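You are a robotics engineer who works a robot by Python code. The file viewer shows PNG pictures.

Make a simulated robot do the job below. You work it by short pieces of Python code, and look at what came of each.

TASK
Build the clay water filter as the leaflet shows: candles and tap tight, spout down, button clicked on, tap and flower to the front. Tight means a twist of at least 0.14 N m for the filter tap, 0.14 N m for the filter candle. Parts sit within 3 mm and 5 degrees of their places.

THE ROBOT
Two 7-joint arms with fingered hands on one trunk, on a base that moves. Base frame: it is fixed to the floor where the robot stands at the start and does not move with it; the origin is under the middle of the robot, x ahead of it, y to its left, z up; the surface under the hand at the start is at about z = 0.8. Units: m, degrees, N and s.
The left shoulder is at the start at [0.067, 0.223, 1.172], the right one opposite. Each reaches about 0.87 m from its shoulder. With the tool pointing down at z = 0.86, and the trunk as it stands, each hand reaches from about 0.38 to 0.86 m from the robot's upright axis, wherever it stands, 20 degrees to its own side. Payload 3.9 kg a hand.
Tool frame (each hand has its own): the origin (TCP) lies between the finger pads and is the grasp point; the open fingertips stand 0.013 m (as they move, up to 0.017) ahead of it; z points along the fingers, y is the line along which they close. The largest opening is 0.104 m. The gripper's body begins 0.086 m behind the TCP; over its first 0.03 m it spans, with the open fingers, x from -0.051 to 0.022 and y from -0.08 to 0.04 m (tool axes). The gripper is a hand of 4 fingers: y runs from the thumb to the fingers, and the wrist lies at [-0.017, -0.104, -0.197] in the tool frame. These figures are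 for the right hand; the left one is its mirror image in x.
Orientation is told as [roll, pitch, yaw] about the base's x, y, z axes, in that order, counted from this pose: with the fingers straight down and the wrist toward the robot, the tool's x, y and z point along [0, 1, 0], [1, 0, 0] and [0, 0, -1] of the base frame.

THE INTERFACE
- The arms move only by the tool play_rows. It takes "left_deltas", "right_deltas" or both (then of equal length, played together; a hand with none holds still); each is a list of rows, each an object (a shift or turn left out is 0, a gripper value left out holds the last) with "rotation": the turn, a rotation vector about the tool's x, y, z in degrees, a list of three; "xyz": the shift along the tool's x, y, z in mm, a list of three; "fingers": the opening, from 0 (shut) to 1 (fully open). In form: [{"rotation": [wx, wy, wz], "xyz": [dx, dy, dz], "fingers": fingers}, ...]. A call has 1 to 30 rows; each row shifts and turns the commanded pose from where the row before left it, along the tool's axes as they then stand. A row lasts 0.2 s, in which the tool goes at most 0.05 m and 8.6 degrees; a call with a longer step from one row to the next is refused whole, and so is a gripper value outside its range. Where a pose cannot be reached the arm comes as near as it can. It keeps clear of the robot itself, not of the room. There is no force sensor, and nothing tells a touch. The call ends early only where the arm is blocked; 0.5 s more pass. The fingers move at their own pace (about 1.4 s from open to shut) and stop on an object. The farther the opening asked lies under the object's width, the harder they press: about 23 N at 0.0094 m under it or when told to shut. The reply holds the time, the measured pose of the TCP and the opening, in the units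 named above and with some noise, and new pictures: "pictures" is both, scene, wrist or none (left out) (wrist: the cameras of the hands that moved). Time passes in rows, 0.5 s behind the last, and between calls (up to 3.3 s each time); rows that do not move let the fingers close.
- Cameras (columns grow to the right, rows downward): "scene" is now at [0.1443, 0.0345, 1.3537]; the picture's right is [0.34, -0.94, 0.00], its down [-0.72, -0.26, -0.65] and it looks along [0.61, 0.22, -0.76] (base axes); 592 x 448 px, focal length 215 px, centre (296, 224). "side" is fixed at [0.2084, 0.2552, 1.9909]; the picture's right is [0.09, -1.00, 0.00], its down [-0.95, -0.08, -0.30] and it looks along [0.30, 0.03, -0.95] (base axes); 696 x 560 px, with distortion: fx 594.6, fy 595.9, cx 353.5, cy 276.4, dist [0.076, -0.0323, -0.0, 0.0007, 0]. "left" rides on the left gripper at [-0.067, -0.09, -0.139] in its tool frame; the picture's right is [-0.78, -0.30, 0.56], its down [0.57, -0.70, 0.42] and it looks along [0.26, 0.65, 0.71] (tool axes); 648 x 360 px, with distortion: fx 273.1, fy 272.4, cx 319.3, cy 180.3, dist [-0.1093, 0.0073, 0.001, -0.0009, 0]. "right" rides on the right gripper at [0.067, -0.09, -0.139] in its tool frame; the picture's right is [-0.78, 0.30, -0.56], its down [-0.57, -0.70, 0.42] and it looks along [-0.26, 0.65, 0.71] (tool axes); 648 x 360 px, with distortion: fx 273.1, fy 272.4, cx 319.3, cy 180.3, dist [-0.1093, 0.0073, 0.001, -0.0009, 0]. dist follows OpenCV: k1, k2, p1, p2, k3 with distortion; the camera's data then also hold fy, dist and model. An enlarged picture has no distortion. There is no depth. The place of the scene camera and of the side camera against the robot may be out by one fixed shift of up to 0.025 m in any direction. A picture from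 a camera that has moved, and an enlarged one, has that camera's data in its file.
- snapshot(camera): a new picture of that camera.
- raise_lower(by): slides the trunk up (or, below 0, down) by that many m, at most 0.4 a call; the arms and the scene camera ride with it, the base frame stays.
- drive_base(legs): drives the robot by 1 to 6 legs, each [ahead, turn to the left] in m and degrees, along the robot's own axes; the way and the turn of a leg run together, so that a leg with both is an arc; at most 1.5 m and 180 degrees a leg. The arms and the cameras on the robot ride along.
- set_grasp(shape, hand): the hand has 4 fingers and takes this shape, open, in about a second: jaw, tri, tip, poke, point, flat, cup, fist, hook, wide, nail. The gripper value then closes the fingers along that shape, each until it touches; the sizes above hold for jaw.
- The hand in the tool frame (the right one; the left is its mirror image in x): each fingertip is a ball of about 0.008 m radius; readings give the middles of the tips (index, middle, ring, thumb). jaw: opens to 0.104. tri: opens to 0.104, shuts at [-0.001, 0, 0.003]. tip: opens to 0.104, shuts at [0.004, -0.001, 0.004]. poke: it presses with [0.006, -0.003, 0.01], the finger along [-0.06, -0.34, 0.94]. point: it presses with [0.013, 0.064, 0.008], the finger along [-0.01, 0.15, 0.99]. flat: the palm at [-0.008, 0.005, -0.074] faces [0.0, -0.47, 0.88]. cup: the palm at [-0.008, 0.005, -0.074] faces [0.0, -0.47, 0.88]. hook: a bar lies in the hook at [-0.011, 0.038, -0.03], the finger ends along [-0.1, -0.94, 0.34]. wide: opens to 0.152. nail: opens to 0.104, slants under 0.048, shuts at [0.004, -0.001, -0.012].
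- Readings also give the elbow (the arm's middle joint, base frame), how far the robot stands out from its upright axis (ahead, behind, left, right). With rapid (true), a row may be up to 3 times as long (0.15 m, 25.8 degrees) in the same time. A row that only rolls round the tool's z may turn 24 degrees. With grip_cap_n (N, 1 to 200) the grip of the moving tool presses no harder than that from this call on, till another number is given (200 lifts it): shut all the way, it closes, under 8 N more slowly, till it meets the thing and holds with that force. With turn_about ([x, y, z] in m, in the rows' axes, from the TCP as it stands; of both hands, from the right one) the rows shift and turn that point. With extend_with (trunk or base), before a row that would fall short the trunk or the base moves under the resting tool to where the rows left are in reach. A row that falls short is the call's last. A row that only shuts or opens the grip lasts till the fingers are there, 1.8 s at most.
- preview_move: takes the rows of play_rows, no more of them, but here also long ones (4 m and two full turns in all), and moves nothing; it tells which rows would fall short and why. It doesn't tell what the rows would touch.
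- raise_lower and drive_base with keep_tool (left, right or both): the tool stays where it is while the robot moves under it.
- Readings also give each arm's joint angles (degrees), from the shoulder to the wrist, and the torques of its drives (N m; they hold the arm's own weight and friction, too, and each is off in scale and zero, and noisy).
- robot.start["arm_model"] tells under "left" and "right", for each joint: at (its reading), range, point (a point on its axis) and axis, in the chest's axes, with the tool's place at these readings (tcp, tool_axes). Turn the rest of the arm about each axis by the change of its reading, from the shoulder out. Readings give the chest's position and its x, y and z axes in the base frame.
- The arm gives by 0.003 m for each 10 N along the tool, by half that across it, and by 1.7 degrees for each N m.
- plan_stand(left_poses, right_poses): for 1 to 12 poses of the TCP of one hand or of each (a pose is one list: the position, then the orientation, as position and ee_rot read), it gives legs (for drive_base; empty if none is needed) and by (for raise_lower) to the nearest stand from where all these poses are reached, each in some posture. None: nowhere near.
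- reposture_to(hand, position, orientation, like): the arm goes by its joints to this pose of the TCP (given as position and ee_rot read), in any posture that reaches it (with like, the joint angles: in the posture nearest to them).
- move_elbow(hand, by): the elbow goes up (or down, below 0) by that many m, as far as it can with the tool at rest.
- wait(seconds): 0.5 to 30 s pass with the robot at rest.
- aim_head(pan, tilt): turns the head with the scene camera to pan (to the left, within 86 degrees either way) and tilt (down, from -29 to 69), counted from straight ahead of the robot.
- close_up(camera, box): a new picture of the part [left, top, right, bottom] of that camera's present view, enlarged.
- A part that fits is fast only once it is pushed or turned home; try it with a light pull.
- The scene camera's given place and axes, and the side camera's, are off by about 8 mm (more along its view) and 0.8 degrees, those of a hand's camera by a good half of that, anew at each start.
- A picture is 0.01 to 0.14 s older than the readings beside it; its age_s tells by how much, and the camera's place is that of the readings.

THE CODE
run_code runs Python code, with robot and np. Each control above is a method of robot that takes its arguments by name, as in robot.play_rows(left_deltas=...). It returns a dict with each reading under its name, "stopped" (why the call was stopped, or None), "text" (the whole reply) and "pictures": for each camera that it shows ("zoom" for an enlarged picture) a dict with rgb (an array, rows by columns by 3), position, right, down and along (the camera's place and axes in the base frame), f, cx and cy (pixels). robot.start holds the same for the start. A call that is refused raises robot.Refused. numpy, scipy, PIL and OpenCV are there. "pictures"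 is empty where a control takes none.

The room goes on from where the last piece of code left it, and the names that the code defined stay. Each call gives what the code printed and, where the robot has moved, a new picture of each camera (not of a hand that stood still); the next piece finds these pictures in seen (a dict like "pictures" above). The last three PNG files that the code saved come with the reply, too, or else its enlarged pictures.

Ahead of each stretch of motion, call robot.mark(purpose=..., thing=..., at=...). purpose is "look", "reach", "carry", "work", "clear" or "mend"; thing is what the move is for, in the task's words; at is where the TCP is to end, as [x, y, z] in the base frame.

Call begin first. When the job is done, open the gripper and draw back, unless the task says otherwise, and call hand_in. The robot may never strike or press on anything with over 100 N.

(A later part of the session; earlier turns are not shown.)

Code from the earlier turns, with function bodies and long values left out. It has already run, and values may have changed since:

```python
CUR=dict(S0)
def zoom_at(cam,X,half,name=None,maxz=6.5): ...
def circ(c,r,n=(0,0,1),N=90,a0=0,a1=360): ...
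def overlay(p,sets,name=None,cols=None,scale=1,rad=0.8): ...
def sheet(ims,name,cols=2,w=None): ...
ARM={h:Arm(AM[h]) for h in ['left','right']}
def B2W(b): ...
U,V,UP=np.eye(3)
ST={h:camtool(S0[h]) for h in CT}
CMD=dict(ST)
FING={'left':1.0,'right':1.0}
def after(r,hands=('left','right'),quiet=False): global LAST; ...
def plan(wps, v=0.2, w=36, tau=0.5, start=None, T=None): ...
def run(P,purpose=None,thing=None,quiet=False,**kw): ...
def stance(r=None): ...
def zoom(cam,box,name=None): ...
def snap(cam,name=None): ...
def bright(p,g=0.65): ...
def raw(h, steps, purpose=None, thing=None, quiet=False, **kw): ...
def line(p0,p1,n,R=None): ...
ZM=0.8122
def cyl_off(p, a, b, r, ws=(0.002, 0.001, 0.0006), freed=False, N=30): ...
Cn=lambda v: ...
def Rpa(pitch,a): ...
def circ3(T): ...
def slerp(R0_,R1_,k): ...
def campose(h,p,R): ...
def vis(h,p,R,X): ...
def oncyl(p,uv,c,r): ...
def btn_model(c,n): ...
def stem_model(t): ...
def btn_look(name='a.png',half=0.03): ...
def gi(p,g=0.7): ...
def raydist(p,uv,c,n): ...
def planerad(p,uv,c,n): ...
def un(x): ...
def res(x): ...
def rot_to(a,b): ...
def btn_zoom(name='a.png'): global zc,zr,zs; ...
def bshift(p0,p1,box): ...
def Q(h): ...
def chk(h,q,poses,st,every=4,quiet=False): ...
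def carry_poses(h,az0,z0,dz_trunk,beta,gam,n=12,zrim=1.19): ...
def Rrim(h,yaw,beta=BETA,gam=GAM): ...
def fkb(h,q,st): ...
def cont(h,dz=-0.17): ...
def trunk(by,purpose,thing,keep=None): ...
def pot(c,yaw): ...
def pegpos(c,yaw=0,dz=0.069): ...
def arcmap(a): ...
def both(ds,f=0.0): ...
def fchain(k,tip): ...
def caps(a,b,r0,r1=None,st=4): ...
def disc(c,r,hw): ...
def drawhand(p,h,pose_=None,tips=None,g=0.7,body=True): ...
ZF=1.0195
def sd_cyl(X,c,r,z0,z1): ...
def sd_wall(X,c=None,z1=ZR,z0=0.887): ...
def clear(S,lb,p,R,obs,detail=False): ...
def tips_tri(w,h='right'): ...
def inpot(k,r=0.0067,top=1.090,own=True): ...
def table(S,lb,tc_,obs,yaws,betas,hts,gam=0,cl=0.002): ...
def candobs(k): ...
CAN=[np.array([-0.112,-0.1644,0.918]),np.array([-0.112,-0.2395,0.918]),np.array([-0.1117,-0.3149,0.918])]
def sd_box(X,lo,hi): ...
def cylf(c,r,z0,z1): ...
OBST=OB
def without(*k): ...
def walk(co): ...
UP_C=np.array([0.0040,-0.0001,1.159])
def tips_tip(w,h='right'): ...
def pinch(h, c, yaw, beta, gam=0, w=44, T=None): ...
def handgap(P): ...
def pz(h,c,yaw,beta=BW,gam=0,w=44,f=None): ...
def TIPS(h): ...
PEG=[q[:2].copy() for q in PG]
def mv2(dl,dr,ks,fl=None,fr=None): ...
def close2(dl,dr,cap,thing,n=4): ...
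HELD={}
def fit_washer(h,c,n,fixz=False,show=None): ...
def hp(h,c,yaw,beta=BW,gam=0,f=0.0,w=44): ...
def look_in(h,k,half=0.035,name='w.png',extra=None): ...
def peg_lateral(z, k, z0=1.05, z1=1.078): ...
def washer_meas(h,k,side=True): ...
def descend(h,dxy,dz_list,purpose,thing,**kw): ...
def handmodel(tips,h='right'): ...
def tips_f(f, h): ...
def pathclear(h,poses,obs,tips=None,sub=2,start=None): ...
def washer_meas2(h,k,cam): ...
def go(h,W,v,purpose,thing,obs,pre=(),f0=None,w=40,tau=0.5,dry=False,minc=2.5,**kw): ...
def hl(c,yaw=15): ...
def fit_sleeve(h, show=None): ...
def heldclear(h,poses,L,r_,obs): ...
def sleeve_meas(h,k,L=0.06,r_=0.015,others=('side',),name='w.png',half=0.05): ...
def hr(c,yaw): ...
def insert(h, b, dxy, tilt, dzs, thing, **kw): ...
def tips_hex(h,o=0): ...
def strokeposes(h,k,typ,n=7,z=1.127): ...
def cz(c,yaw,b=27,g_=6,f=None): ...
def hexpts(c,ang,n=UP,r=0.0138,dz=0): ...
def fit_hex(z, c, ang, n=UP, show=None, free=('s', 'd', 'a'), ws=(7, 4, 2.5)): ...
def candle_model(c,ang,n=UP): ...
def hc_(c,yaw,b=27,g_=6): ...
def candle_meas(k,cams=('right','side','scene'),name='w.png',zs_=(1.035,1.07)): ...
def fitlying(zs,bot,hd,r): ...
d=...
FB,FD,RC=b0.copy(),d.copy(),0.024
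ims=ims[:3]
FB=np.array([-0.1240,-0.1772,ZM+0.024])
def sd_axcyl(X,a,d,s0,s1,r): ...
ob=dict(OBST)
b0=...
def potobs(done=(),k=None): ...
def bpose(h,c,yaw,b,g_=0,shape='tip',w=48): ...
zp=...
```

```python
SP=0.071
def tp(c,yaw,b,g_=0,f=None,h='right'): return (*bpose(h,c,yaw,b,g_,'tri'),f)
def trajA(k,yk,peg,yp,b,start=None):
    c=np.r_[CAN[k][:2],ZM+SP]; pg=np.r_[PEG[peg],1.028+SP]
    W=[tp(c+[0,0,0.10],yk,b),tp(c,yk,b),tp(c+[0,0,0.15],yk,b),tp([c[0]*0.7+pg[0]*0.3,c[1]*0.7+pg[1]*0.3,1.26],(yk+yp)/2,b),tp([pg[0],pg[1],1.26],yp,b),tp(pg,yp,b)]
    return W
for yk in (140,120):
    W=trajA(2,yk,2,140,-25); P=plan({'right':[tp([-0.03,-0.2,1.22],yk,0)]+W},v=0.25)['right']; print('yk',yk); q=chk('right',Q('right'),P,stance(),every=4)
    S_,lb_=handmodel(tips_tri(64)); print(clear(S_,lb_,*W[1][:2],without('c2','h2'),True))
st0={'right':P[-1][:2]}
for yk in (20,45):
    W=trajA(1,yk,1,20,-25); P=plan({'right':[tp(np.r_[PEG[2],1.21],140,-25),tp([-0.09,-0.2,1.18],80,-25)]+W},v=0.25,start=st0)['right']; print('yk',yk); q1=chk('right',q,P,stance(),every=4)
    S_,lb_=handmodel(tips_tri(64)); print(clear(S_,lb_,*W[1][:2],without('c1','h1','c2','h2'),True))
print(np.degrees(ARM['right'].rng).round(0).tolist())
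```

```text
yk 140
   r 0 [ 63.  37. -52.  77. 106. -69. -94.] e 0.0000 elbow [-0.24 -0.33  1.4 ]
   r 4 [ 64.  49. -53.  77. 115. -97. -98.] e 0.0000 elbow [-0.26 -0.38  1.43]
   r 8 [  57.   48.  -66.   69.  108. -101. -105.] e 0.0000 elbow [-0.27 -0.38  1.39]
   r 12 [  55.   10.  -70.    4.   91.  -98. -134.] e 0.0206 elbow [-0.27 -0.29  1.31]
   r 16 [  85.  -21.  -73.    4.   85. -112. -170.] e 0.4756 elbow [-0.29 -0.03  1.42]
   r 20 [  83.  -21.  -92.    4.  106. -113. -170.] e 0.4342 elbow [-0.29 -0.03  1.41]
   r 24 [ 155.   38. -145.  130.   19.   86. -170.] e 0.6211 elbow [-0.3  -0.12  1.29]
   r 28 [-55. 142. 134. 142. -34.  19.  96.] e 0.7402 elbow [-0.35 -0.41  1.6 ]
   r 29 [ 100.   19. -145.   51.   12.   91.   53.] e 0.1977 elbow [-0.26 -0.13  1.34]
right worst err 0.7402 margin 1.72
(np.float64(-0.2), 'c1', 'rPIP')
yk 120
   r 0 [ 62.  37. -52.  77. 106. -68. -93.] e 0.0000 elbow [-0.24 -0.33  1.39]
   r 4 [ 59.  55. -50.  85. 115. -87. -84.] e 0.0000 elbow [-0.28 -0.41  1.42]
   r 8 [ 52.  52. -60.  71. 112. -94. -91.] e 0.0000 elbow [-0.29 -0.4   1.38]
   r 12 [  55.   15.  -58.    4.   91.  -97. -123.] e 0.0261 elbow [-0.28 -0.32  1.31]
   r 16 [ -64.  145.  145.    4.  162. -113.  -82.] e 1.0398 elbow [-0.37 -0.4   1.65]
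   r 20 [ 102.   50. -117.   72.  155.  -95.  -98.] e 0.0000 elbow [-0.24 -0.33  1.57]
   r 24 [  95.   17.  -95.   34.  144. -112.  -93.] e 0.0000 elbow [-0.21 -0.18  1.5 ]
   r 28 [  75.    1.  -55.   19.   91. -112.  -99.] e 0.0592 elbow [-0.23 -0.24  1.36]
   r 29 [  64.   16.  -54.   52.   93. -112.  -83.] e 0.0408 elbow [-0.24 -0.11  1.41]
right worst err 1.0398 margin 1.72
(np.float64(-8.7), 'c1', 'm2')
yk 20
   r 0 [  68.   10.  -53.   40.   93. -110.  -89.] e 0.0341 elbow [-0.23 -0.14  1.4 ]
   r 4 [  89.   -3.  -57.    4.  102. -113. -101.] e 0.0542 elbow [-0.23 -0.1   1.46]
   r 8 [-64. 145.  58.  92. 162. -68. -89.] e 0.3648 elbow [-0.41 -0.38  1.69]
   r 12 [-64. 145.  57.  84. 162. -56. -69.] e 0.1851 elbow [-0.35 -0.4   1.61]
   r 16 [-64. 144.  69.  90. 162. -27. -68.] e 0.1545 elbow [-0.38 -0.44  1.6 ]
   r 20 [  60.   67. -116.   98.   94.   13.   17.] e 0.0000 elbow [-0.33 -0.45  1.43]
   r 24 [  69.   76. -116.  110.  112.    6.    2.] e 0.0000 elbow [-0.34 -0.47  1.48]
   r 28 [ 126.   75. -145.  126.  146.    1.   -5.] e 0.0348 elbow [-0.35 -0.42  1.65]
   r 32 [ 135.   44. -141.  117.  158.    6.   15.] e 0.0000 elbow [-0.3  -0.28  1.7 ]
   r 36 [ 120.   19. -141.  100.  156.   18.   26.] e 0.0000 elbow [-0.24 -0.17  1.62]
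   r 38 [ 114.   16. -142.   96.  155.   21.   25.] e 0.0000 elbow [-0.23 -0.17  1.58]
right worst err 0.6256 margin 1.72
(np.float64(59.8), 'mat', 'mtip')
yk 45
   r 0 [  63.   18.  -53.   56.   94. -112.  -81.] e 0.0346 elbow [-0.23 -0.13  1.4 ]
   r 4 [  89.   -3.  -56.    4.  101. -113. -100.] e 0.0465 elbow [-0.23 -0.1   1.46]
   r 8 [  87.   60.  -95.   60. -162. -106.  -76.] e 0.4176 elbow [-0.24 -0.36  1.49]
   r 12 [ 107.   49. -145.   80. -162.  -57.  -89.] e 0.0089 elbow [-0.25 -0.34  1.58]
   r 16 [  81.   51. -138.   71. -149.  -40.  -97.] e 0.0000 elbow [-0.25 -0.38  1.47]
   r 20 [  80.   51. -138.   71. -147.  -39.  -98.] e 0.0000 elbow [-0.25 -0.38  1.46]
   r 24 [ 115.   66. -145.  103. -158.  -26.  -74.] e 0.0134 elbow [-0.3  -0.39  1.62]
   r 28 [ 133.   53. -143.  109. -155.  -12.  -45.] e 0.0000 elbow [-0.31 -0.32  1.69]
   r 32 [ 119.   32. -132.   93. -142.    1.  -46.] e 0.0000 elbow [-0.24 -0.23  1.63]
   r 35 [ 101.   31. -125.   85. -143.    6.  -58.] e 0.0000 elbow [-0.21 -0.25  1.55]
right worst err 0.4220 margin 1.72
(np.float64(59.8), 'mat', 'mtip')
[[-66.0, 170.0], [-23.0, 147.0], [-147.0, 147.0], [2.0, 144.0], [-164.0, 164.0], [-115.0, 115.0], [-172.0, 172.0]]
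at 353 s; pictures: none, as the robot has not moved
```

```python
def traj(k,yk,peg,yp,b,zc=1.255):
    c=np.r_[CAN[k][:2],ZM+SP]; pg=np.r_[PEG[peg],1.028+SP]
    return [tp(c+[0,0,0.08],yk,b),tp(c,yk,b),tp(c+[0,0,0.15],yk,b),tp([c[0]*0.7+pg[0]*0.3,c[1]*0.7+pg[1]*0.3,zc],(yk+yp)/2,b),tp([pg[0],pg[1],zc],yp,b),tp(pg,yp,b)]
for yk in (45,20):
    W=traj(2,yk,1,20,-25); P=plan({'right':[tp([-0.03,-0.2,1.22],90,10)]+W},v=0.25)['right']; print('yk',yk); q=chk('right',Q('right'),P,stance(),every=4)
    S_,lb_=handmodel(tips_tri(64)); print(clear(S_,lb_,*W[1][:2],without('c2','h2'),True))
st0={'right':P[-1][:2]}
for yk in (30,-10):
    W=traj(1,yk,2,-20,28); P=plan({'right':[tp(np.r_[PEG[1],1.21],20,-25),tp([-0.09,-0.2,1.18],20,0)]+W},v=0.25,start=st0)['right']; print('yk',yk); q1=chk('right',q,P,stance(),every=4)
    S_,lb_=handmodel(tips_tri(64)); print(clear(S_,lb_,*W[1][:2],without('c1','h1','c2','h2'),True))
```

```text
yk 45
   r 0 [ 62.  38. -52.  78. 105. -66. -92.] e 0.0000 elbow [-0.24 -0.33  1.39]
   r 4 [ 51.  63. -48. 103. 105. -62. -66.] e 0.0000 elbow [-0.32 -0.44  1.42]
   r 8 [ 37.  74. -46. 105. 110. -54. -53.] e 0.0000 elbow [-0.38 -0.48  1.42]
   r 12 [ 25.  67. -47.  88. 117. -50. -51.] e 0.0000 elbow [-0.4  -0.48  1.37]
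   r 16 [ 23.  55. -45.  68. 118. -53. -57.] e 0.0000 elbow [-0.4  -0.44  1.31]
   r 20 [ 22.  80. -40. 105. 118. -46. -26.] e 0.0000 elbow [-0.43 -0.5   1.42]
   r 24 [ 37.  85. -41. 124.  99. -42.  19.] e 0.0000 elbow [-0.41 -0.5   1.47]
   r 28 [ 53.  53. -58. 117.  56. -52.  61.] e 0.0000 elbow [-0.29 -0.41  1.39]
   r 32 [ 45.  40. -67. 101.  38. -41.  64.] e 0.0000 elbow [-0.3  -0.36  1.32]
   r 33 [ 44.  39. -67.  99.  38. -40.  64.] e 0.0000 elbow [-0.3  -0.36  1.32]
right worst err 0.0000 margin 18.85
(np.float64(16.0), 'c1', 'iDIP')
yk 20
   r 0 [ 62.  38. -52.  78. 105. -66. -92.] e 0.0000 elbow [-0.24 -0.33  1.39]
   r 4 [ 51.  63. -48. 103. 105. -62. -66.] e 0.0000 elbow [-0.32 -0.44  1.42]
   r 8 [ 37.  76. -46. 109. 107. -50. -49.] e 0.0000 elbow [-0.39 -0.49  1.43]
   r 12 [ 25.  77. -48. 105. 108. -35. -37.] e 0.0000 elbow [-0.42 -0.5   1.41]
   r 16 [ 16.  71. -49.  94. 112. -25. -27.] e 0.0000 elbow [-0.44 -0.49  1.37]
   r 20 [ 13.  71. -47.  95. 111. -24. -23.] e 0.0000 elbow [-0.45 -0.49  1.37]
   r 24 [ 25.  94. -48. 123.  97. -23.  15.] e 0.0000 elbow [-0.45 -0.51  1.48]
   r 28 [ 41.  80. -48. 129.  73. -42.  49.] e 0.0000 elbow [-0.39 -0.49  1.45]
   r 32 [ 53.  47. -60. 113.  50. -52.  65.] e 0.0000 elbow [-0.28 -0.38  1.37]
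   r 36 [ 44.  39. -67.  99.  38. -40.  64.] e 0.0000 elbow [-0.3  -0.36  1.32]
right worst err 0.0000 margin 13.58
(np.float64(32.1), 'c1', 'itip')
yk 30
   r 0 [ 45.  40. -67. 101.  38. -41.  64.] e 0.0000 elbow [-0.3  -0.36  1.32]
   r 4 [ 48.  56. -61. 120.  46. -53.  63.] e 0.0000 elbow [-0.31 -0.42  1.38]
   r 8 [ 34.  82. -61. 133.  33. -48.  57.] e 0.0000 elbow [-0.41 -0.5   1.44]
   r 12 [ 19.  63. -72. 109. -14. -47.  59.] e 0.0000 elbow [-0.43 -0.47  1.33]
   r 16 [ 18.  62. -72. 108. -18. -49.  58.] e 0.0000 elbow [-0.43 -0.46  1.32]
   r 20 [ 31.  64. -62. 134.   9. -85.  53.] e 0.0000 elbow [-0.38 -0.46  1.36]
   r 24 [  61.   38.  -67.  115.   30. -113.   72.] e 0.0219 elbow [-0.25 -0.33  1.38]
   r 28 [  70.   23.  -86.   89.   40. -106.   91.] e 0.0000 elbow [-0.22 -0.25  1.39]
   r 30 [  69.   21.  -90.   84.   39. -101.   93.] e 0.0000 elbow [-0.23 -0.24  1.38]
right worst err 0.0219 margin 1.72
(np.float64(59.3), 'mat', 'itip')
yk -10
   r 0 [ 45.  40. -67. 101.  38. -41.  64.] e 0.0000 elbow [-0.3  -0.36  1.32]
   r 4 [ 48.  57. -61. 120.  46. -53.  63.] e 0.0000 elbow [-0.31 -0.43  1.38]
   r 8 [ 34.  81. -61. 134.  32. -52.  61.] e 0.0000 elbow [-0.41 -0.5   1.43]
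   r 12 [ 28.  56. -74. 113.   1. -78.  76.] e 0.0000 elbow [-0.39 -0.44  1.32]
   r 16 [ 26.  45. -78.  95.  -5. -81.  82.] e 0.0000 elbow [-0.38 -0.4   1.27]
   r 20 [  34.   52.  -65.  122.    9. -105.   71.] e 0.0000 elbow [-0.35 -0.42  1.32]
   r 24 [  73.   44.  -76.  116.   45. -113.   87.] e 0.0125 elbow [-0.24 -0.34  1.44]
   r 28 [  75.   24.  -91.   90.   46. -103.   95.] e 0.0000 elbow [-0.22 -0.25  1.42]
   r 30 [ 73.  21. -95.  85.  44. -99.  96.] e 0.0000 elbow [-0.22 -0.24  1.4 ]
right worst err 0.0261 margin 1.72
(np.float64(59.3), 'mat', 'itip')
at 353 s; pictures: none, as the robot has not moved
```

```python
OBST['fallen']=lambda X:sd_axcyl(X,FB,FD,0.0,0.1064,0.024)
c=np.r_[CAN[2][:2],ZM+SP]
robot.mark(purpose='reach',thing='filter candle',at=[float(x) for x in B2W(tp(c,35,-25)[0])])
r=robot.set_grasp(shape='tri',hand='right'); FING['right']=1.0; after(r,['right']); print(TIPS('right').round(1).tolist())
def tips_trif(f,h='right'):
    T=tips_tri(104*f+16-11.2,h); return T
_tf_tip=tips_f
SHAPE={'left':'tip','right':'tri'}
def tips_f(f,h): return _tf_tip(f,h) if SHAPE[h]=='tip' else tips_trif(f,h)
ob=dict(OBST); ob['c2']=cylf(CAN[2][:2],0.021,ZM,0.9025)
W=[tp([-0.02,-0.16,1.215],95,10,f=0.8),tp(c+[0.01,0.015,0.13],42,-22,f=0.62),tp(c+[0,0,0.055],35,-25,f=0.6),tp(c,35,-25,f=0.6)]
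P=go('right',W,[0.22,0.22,0.16,0.08],'reach','filter candle',ob,w=42,dry=True)
```

```text
t 354.3 stopped None chest z 1.4692
  right [0.0537 0.0001 1.2067] z [ 0.358  0.283 -0.89 ] y [-0.567  0.823  0.034] open 0.0916 | err mm [ 0.  -0.7  1.4] deg [ 0.12  0.12 -0.18]
     q [62.5, 36.8, -51.7, 77.1, 105.6, -66.7, -93.3] elbow [-0.239 -0.326  1.397] tau [21.68, 3.83, 8.1, 4.12, -0.17, 0.18, -0.01]
[[11.9, 54.9, 3.7], [-11.5, 52.1, 4.4], [-29.7, -7.3, -54.4], [0.6, -55.7, 1.6]]
20 every row is in reach (9.2, 'c2', 'ttip', 17)
   r 0 [ 62.  38. -52.  79. 105. -66. -91.] e 0.0000 elbow [-0.24 -0.33  1.39]
   r 8 [ 36.  72. -48. 103. 109. -51. -47.] e 0.0000 elbow [-0.38 -0.48  1.41]
   r 16 [ 18.  55. -44.  70. 118. -44. -51.] e 0.0000 elbow [-0.41 -0.45  1.31]
   r 19 [ 19.  49. -42.  62. 116. -46. -55.] e 0.0000 elbow [-0.41 -0.43  1.29]
right worst err 0.0000 margin 38.79
not run
at 354 s; pictures: scene, right, side
```

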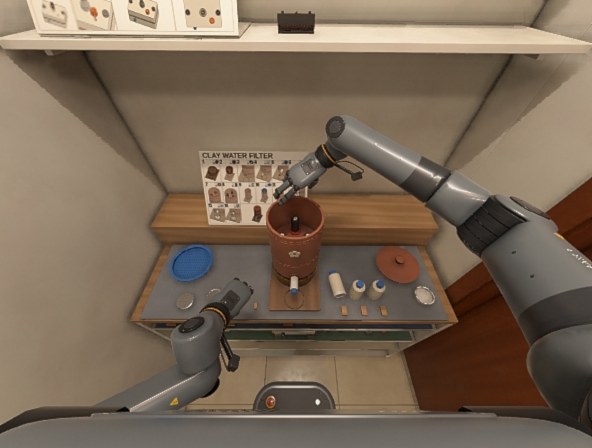

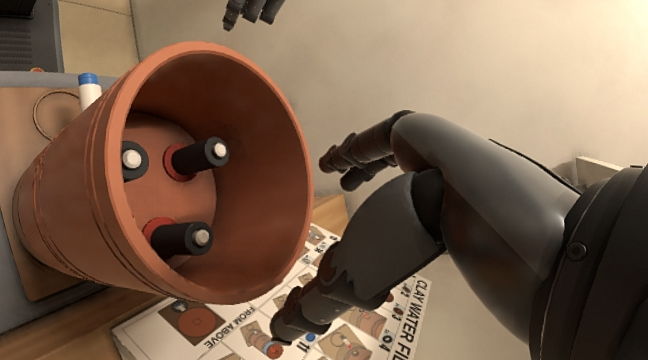

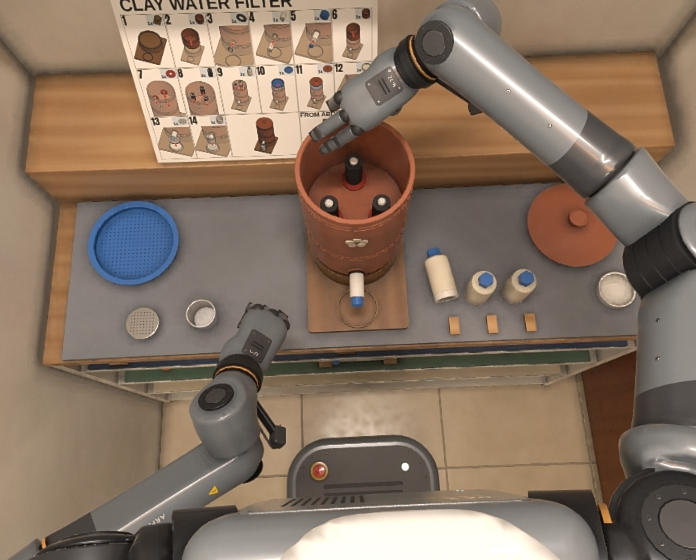

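```python
W=[tp([-0.02,-0.16,1.215],95,10,f=0.8),tp(c+[0.01,0.015,0.13],42,-22,f=0.64),tp(c+[0,0,0.055],35,-25,f=0.62),tp(c,35,-25,f=0.62)]
P=go('right',W,[0.22,0.22,0.16,0.08],'reach','filter candle',ob,w=42)
CUR['side']=snap('side')
def tipsw(h): return ST[h][0]+TIPS(h)@ST[h][1].T/1000
def relc(h,c0,yaw):
    X=(tipsw(h)-c0)*1000; a=np.radians(yaw); e1=np.array([np.cos(a),np.sin(a),0]); e2=np.array([-np.sin(a),np.cos(a),0])
    for n,x in zip('imrt',X): print('   ',n,'along %.1f across %.1f up %.1f  radial %.1f'%(x@e1,x@e2,x[2],np.hypot(x[0],x[1])))
relc('right',c,35)
zr=zoom_at('right',c+[0,0,-0.01],0.06,maxz=8); zs=zoom_at('side',c,0.06,maxz=8); zc_=zoom_at('scene',c,0.06,maxz=8)
for z in (zr,zs,zc_):
    o=cyl_off(z,c+[0,0,-0.055],c+[0,0,0.005],RC,ws=(0.003,0.0015,0.0007),freed=True)
    if o: print(z['cam'],o[0].round(2),o[1].round(2),len(o[2]))
def cmodel(top,n=UP,ang=0): 
    n=np.array(n); return np.vstack([hexpts(top,ang,n),circ(top-n*0.0235,RC,n,60),circ(top-n*0.1064,RC,n,60)])
sheet([overlay(bright(z,0.7),[cmodel(CAN[2]),tipsw('right')],rad=1.2) for z in (zr,zs,zc_)]+[bright(CUR['right'],0.7)],'w.png')
```

```text
20 every row is in reach (10.3, 'c2', 'ttip', 17)
right worst err 0.0000 margin 38.79
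t 359.0 stopped None chest z 1.4672
   right joints allow a turn about the tool's z of [20.0, -20.0]
  right [-0.1132 -0.3136  0.8886] z [-0.232  0.353 -0.906] y [0.819 0.574 0.015] open 0.0655 | err mm [-2.   1.2  1.8] deg [-0.07  0.06 -0.06]
     q [22.3, 53.1, -50.2, 62.7, 124.5, -43.2, -57.5] elbow [-0.393 -0.432  1.3  ] tau [12.67, 9.04, 6.27, 3.04, 0.11, -0.15, 0.08]
[[10.5, 40.1, 4.6], [-11.3, 40.1, 3.6], [-29.7, -7.3, -54.4], [0.4, -41.2, 3.1]]
    i along 39.9 across 13.4 up 6.3  radial 42.1
    m along 40.0 across -6.8 up -2.0  radial 40.6
    r along -8.0 across -48.0 up 42.1  radial 48.7
    t along -41.4 across 3.5 up 2.1  radial 41.5
right [ 0.55 -0.83  0.  ] [-0.12 -0.06] 32
side [-0.73 -0.68  0.  ] [-0.34 -0.52] 54
scene [-0.68 -0.73  0.  ] [-0.06 -0.1 ] 58
at 359 s; pictures: scene, right, side, w.png
```

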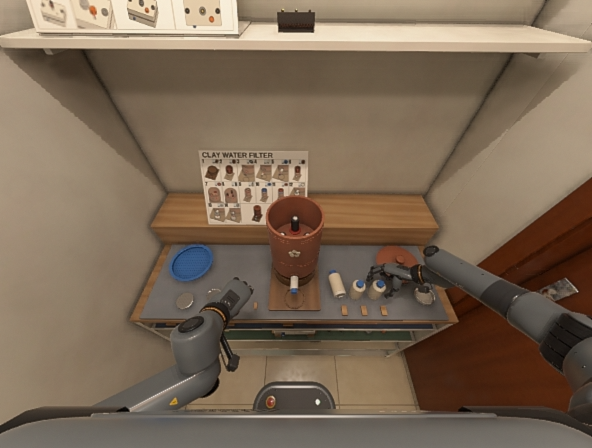

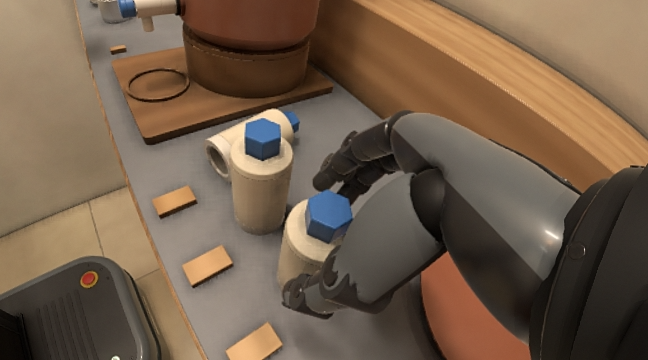

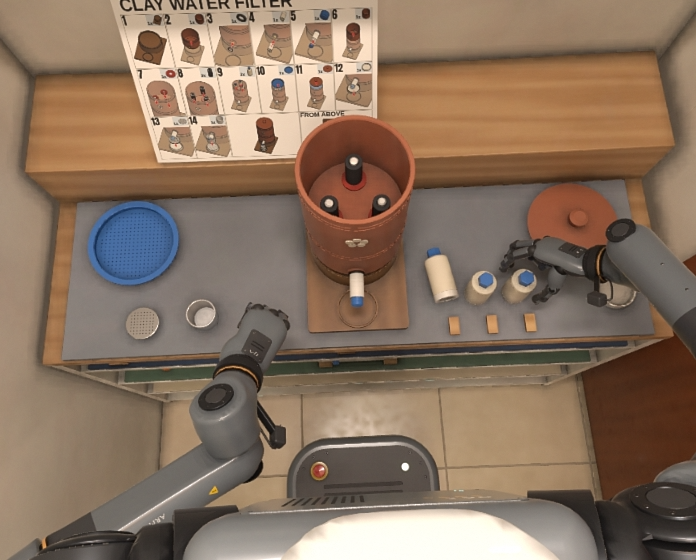

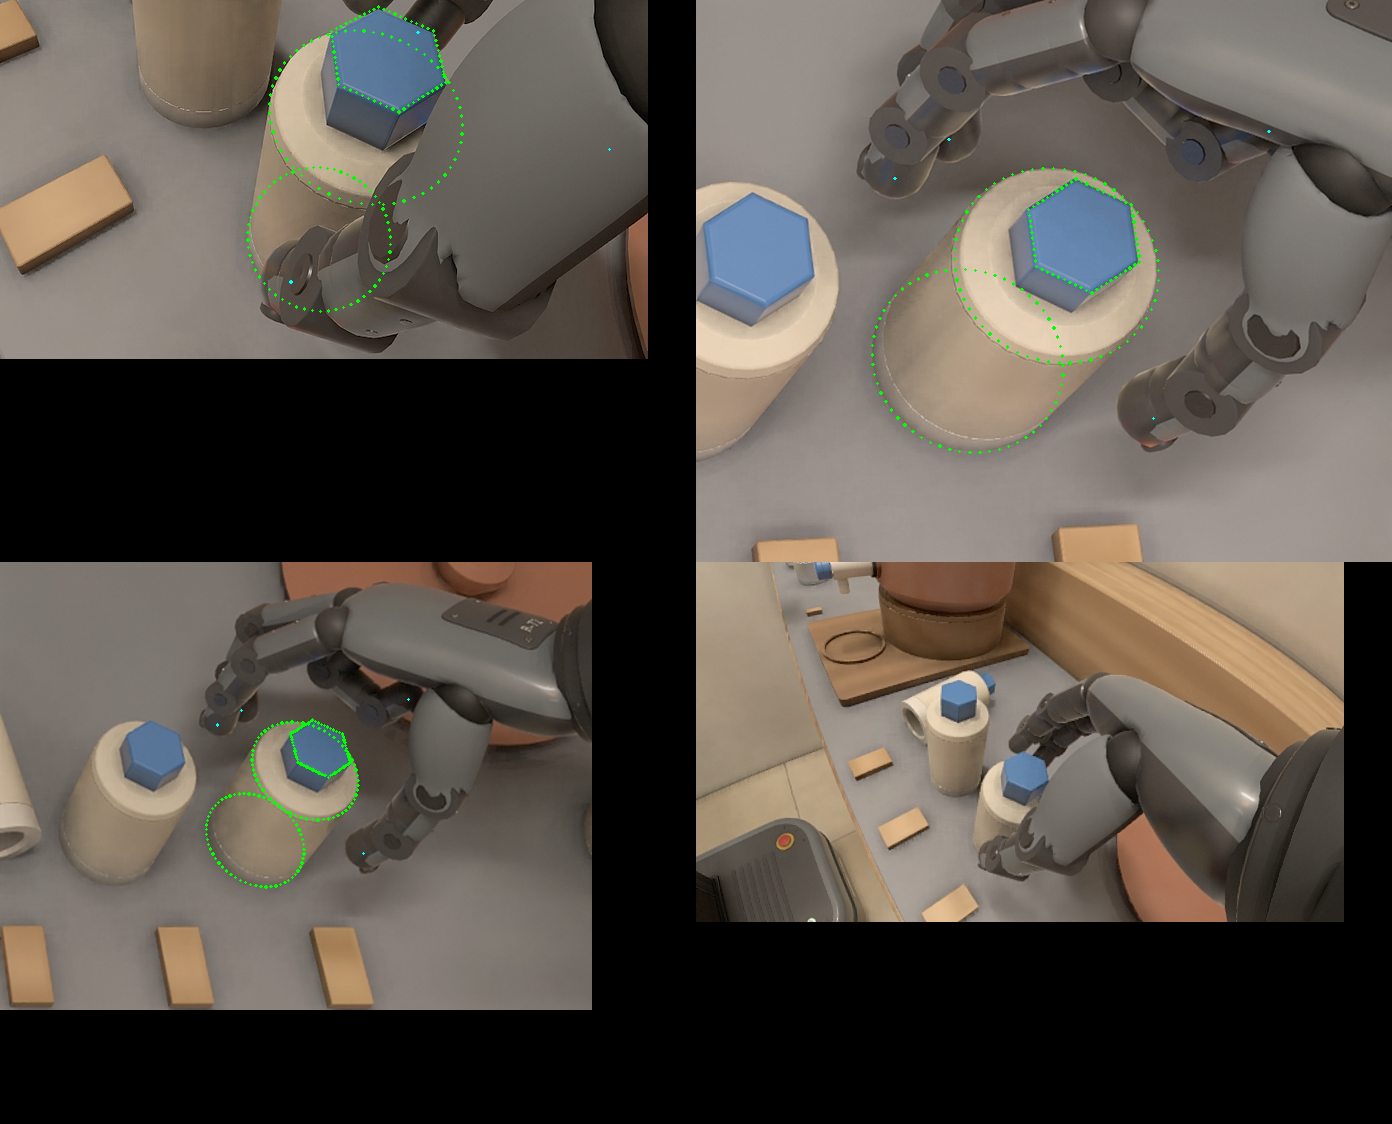

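```python
e2=np.array([-np.sin(np.radians(35)),np.cos(np.radians(35)),0])
z_before=(zr,zs,zc_)
r=close2(None,-2.2*e2,16,'filter candle',n=2)
relc('right',c,35)
CUR['side']=snap('side')
zr=zoom_at('right',c+[0,0,-0.01],0.06,maxz=8); zs=zoom_at('side',c,0.06,maxz=8); zc_=zoom_at('scene',c,0.06,maxz=8)
for z in (zr,zs,zc_):
    o=cyl_off(z,c+[0,0,-0.055],c+[0,0,0.005],RC,ws=(0.003,0.0015,0.0007),freed=True)
    if o: print(z['cam'],o[0].round(2),o[1].round(2),len(o[2]))
sheet([overlay(bright(z,0.7),[cmodel(CAN[2]),tipsw('right')],rad=1.2) for z in (zr,zs,zc_)]+[bright(CUR['right'],0.7)],'w.png')
```

```text
t 361.8 stopped None chest z 1.4672
   right joints allow a turn about the tool's z of [20.0, -20.0]
  right [-0.111  -0.3161  0.8874] z [-0.231  0.353 -0.907] y [0.819 0.574 0.015] open 0.0367 | err mm [-1.   0.5  0.6] deg [-0.08  0.02 -0.09]
     q [22.5, 52.8, -50.0, 61.9, 124.5, -43.6, -57.8] elbow [-0.395 -0.432  1.302] tau [12.8, 9.87, 6.88, 2.4, 0.12, -0.38, -0.11]
[[8.9, 26.8, 3.8], [-10.7, 26.0, 3.8], [-29.9, -5.5, -62.1], [0.0, -30.4, 2.8]] [[-0.0946, -0.2928, 0.8881], [-0.1365, -0.3325, 0.8844]]
    i along 27.0 across 8.2 up 4.9  radial 28.2
    m along 26.3 across -9.6 up -3.3  radial 28.0
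    r along -5.9 across -54.8 up 47.8  radial 55.1
    t along -30.2 across -0.3 up 1.2  radial 30.2
right [ 0.58 -0.81  0.  ] [0.76 0.98] 35
side [-0.73 -0.68  0.  ] [ 0.01 -0.04] 38
scene [-0.68 -0.73  0.  ] [0.37 0.24] 43
at 362 s; pictures: scene, right, side, w.png
```

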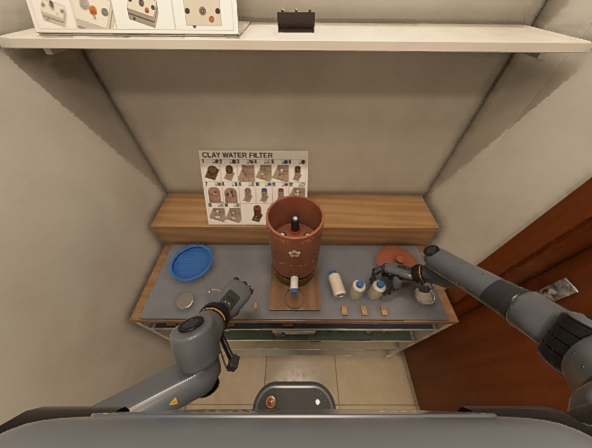

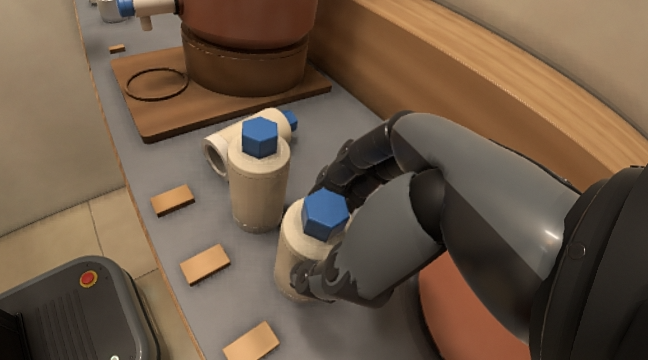

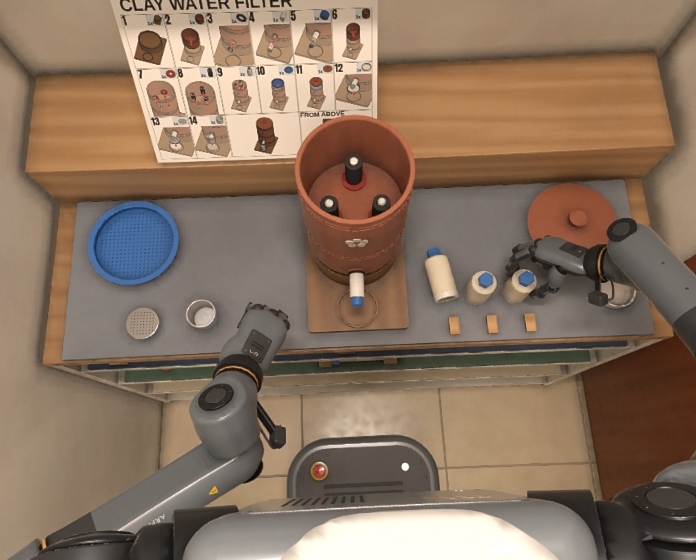

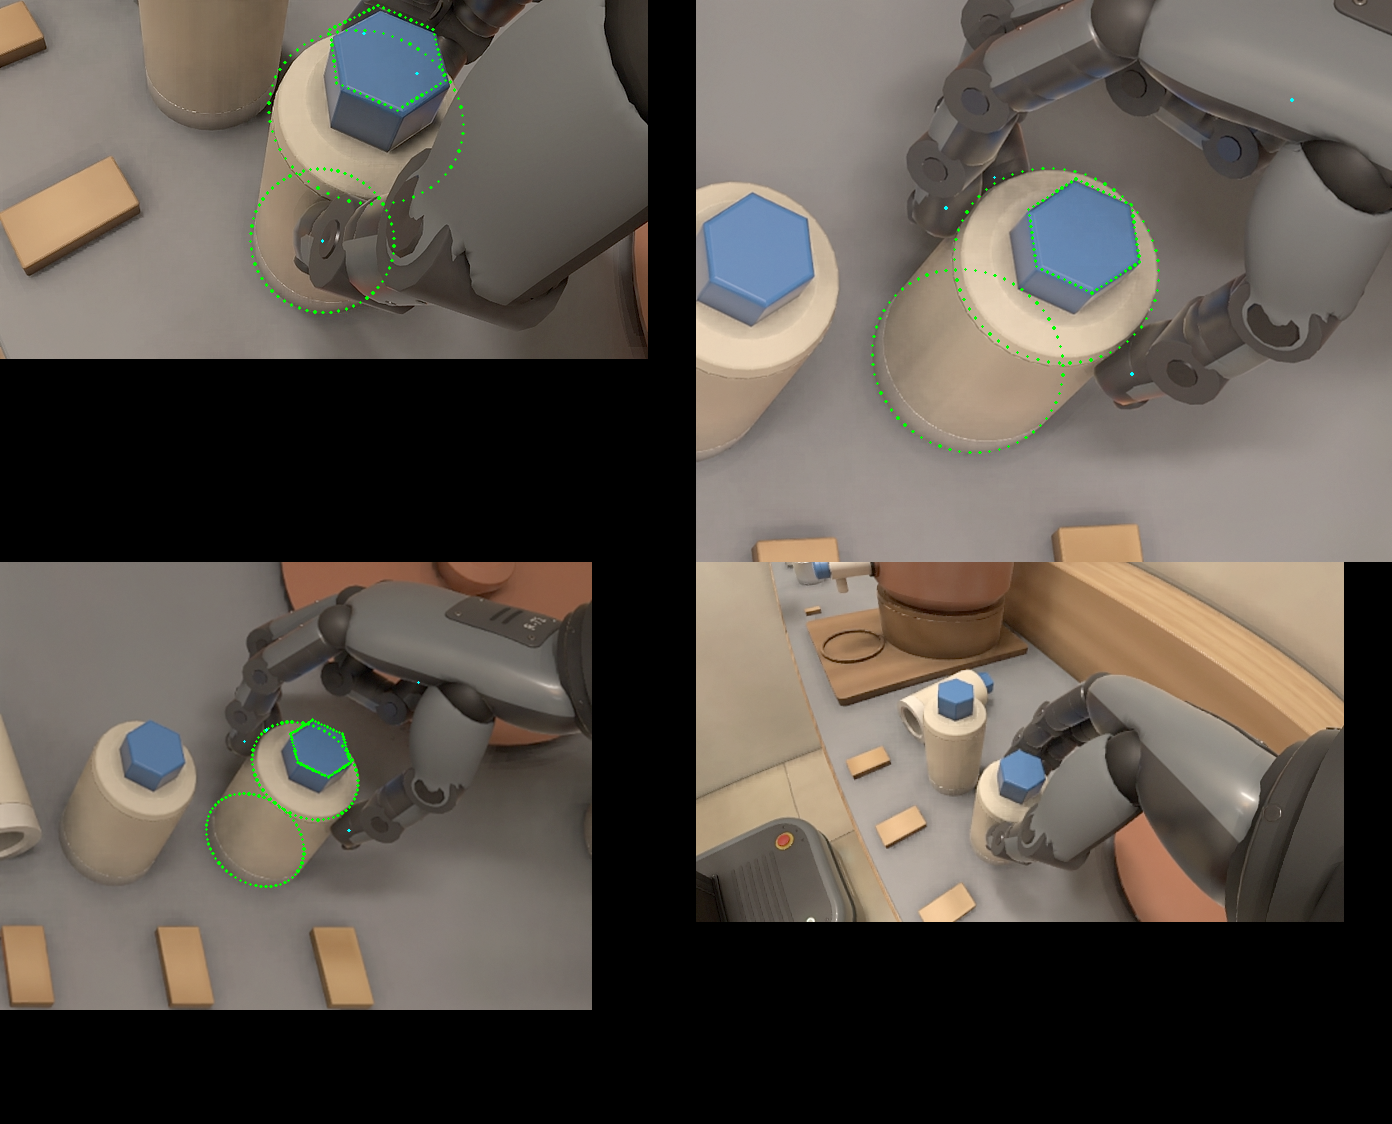

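```python
h='right'
top=CAN[2]+[-0.0002,-0.0003,0]; HELD[h]=(ST[h][1].T@(top-ST[h][0]),ST[h][1].T@UP); print(HELD[h])
BOXC=[255,170,399,310]
def slipshot(): 
    return zoom('right',[205,170,457,310])
s0=slipshot()
r=raw(h,line(CMD[h][0],CMD[h][0]+[0,0,0.012],3),'carry','filter candle')
s1=slipshot()
print('hex',bshift(s0,s1,(255,50,365,170)),'edge',bshift(s0,s1,(195,130,270,230)))
sheet([bright(s0,0.7),bright(s1,0.7)],'w.png')
```

```text
(array([ 0.0144, -0.0001, -0.0277]), array([ 0.4215,  0.0152, -0.9067]))
t 362.7 stopped None chest z 1.4672
   right joints allow a turn about the tool's z of [20.0, -30.0]
  right [-0.1101 -0.3162  0.8992] z [-0.232  0.353 -0.907] y [0.82  0.572 0.013] open 0.0367 | err mm [-0.1  0.4  0.4] deg [-0.15  0.12 -0.19]
     q [22.1, 55.4, -50.2, 65.8, 124.2, -42.7, -55.5] elbow [-0.4   -0.437  1.308] tau [13.51, 9.49, 6.89, 2.49, 0.28, -0.4, 0.06]
   tips [[8.9, 26.8, 3.8], [-10.7, 26.0, 3.8], [-29.9, -5.3, -63.0], [0.0, -30.4, 2.8]]
hex (np.float64(0.0), np.float64(-0.2), 0.99) edge (np.float64(0.1), np.float64(-0.3), 0.99)
at 363 s; pictures: scene, right, side, w.png
```

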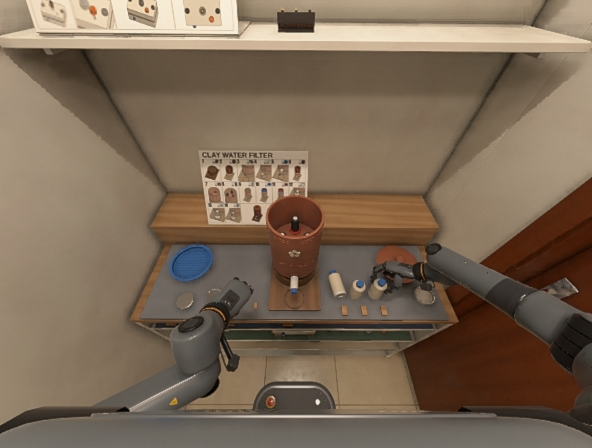

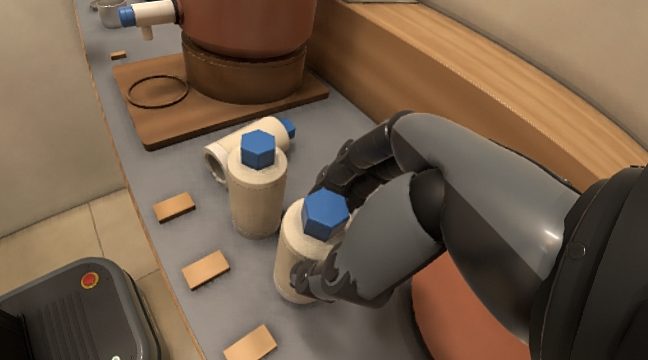

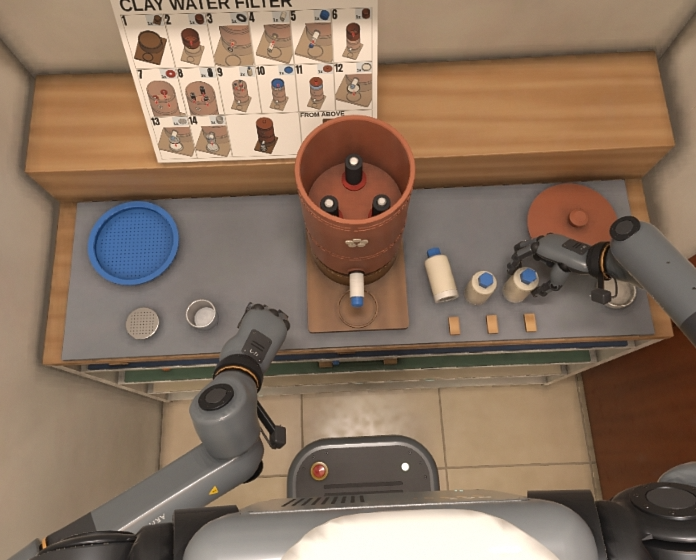

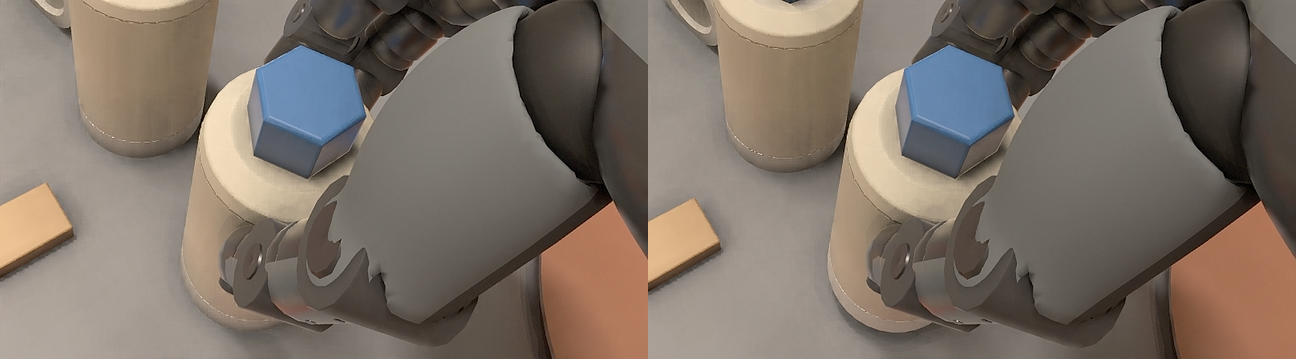

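```python
def cp(top,yaw,b,h='right',f=0.0):
    # pose that holds the candle upright with its top here
    R=bpose(h,[0,0,0],yaw,b,0,'tri')[1]; R=rot_to(R@HELD[h][1],UP)@R
    return np.array(top)-R@HELD[h][0],R,f
pk_=PEG[1]
W=[cp([-0.112,-0.31,1.00],35,-25),cp([-0.09,-0.19,1.26],30,-25),cp([-0.05,-0.09,1.295],25,-25),cp([pk_[0],pk_[1]-0.012,1.293],20,-25),cp(np.r_[pk_,1.262],20,-25),cp(np.r_[pk_,1.219],20,-25)]
ob=without('c2','h2'); 
P=go('right',W,[0.2,0.25,0.22,0.18,0.1,0.07],'carry','filter candle',ob,dry=True)
print(heldclear('right',P['right'],0.1064,RC,{k:v for k,v in ob.items() if k!='mat'}))
S_,lb_=handmodel(TIPS('right')); 
for y in (12,16,20,24,28): print(y,clear(S_,lb_,*cp(np.r_[pk_,1.131],y,-25)[:2],potobs(k=1),True))
```

```text
21 every row is in reach (25.2, 'c1', 'itip', 0)
   r 0 [ 22.  56. -50.  68. 123. -42. -54.] e 0.0000 elbow [-0.4  -0.45  1.31]
   r 8 [ 41.  89. -52. 126.  98. -34.  19.] e 0.0000 elbow [-0.42 -0.5   1.48]
   r 16 [ 57.  49. -65. 112.  50. -49.  68.] e 0.0000 elbow [-0.27 -0.38  1.39]
   r 20 [ 54.  46. -67. 109.  46. -46.  68.] e 0.0000 elbow [-0.28 -0.38  1.37]
right worst err 0.0000 margin 17.34
not run
(10.3, 'wall', 17)
12 (np.float64(9.7), 'wall', 'tMCP')
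16 (np.float64(11.8), 'wall', 'tIP')
20 (np.float64(12.7), 'wall', 'iDIP')
24 (np.float64(10.6), 'wall', 'iDIP')
28 (np.float64(8.6), 'wall', 'iDIP')
at 363 s; pictures: scene, side
```

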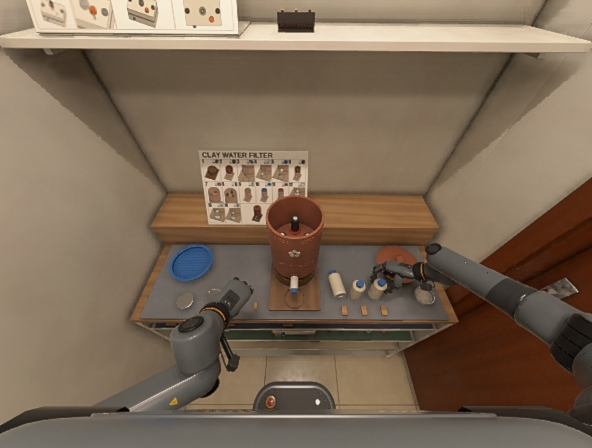

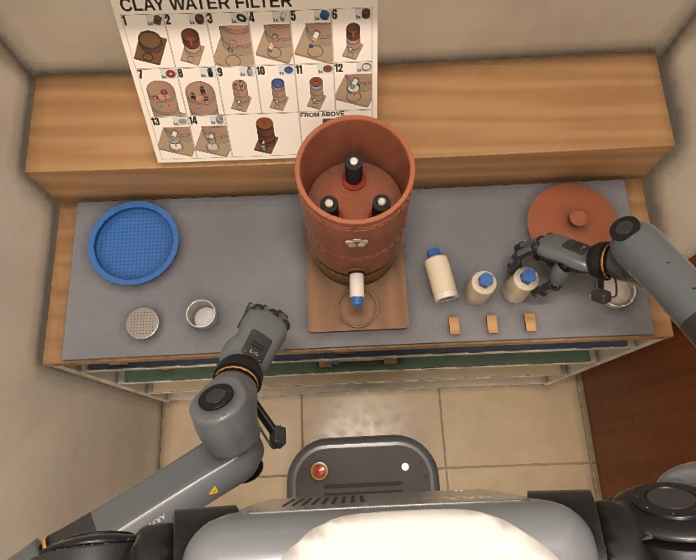

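```python
run(P,'carry','filter candle'); print(TIPS('right').round(1).tolist())
CUR['side']=snap('side'); s2=slipshot(); print('hex',bshift(s0,s2,(255,50,365,170)))
def held(h='right'): return ST[h][0]+ST[h][1]@HELD[h][0], ST[h][1]@HELD[h][1]
def cmeas(k,cams=('right','side','scene'),name='w.png',half=0.075):
    c_,n_=held(); b_=c_-n_*0.1064; print('model bottom minus peg mm',((b_-np.r_[PEG[k],1.09])*1000).round(1),'tilt',np.degrees(n_[:2]).round(1)); ims=[]; Z={}
    for cm in cams:
        z=zoom_at(cm,b_+[0,0,0.02],half,maxz=8); Z[cm]=z
        so=cyl_off(z,np.r_[PEG[k],1.03],np.r_[PEG[k],1.075],0.015,ws=(0.003,0.0015,0.0008))
        co=cyl_off(z,np.r_[PEG[k],b_[2]+0.004],np.r_[PEG[k],b_[2]+0.08],RC,ws=(0.004,0.002,0.001,0.0007),freed=True)
        sets=[np.vstack([circ(np.r_[PEG[j],zz],0.015,N=30) for j in range(3) for zz in (1.0235,1.0835)]+[circ(UP_C,0.084,N=120),circ(UP_C,0.092,N=120)]),cmodel(c_,n_)[-120:]]
        print(cm,'sleeve',None if so is None else (so[0].round(2),so[1][0].round(2),len(so[2])),'candle',None if co is None else (co[0].round(2),co[1].round(2),len(co[2])))
        sets.append(np.vstack([x[2] for x in (so,co) if x is not None]+[np.zeros((1,2))]))
        ims.append(overlay(bright(z,0.65),sets,cols=['cyan','lime','magenta']))
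    sheet(ims,name); return Z
Z=cmeas(1)
```

```text
t 367.2 stopped None chest z 1.4681
   right joints allow a turn about the tool's z of [130.0, -20.0]
  right [-0.0176  0.0433  1.1893] z [-0.135  0.403 -0.905] y [0.94  0.341 0.012] open 0.0366 | err mm [1.2 0.9 1.5] deg [ 0.11  0.25 -0.19]
     q [56.1, 48.1, -69.6, 109.5, 46.6, -44.2, 69.8] elbow [-0.274 -0.381  1.382] tau [17.85, 2.76, 10.09, 3.69, -1.37, 0.76, 0.1]
[[9.2, 26.4, 4.5], [-10.8, 24.9, 3.4], [-29.9, -5.3, -63.0], [0.0, -30.4, 2.8]]
hex (np.float64(1.9), np.float64(2.2), 0.78)
model bottom minus peg mm [ 0.9  1.  24.1] tilt [ 0.2 -0.1]
right sleeve (array([ 0.35, -0.94,  0.  ]), np.float64(0.55), 37) candle (array([ 0.35, -0.94,  0.  ]), array([-2.02,  0.85]), 36)
side sleeve (array([ 0.05, -1.  ,  0.  ]), np.float64(0.38), 34) candle (array([ 0.05, -1.  ,  0.  ]), array([ 0.86, -1.19]), 14)
scene sleeve (array([ 0.1, -1. ,  0. ]), np.float64(0.72), 4) candle (array([ 0.1, -1. ,  0. ]), array([-3.13, -0.44]), 46)
at 367 s; pictures: scene, right, side, w.png
```

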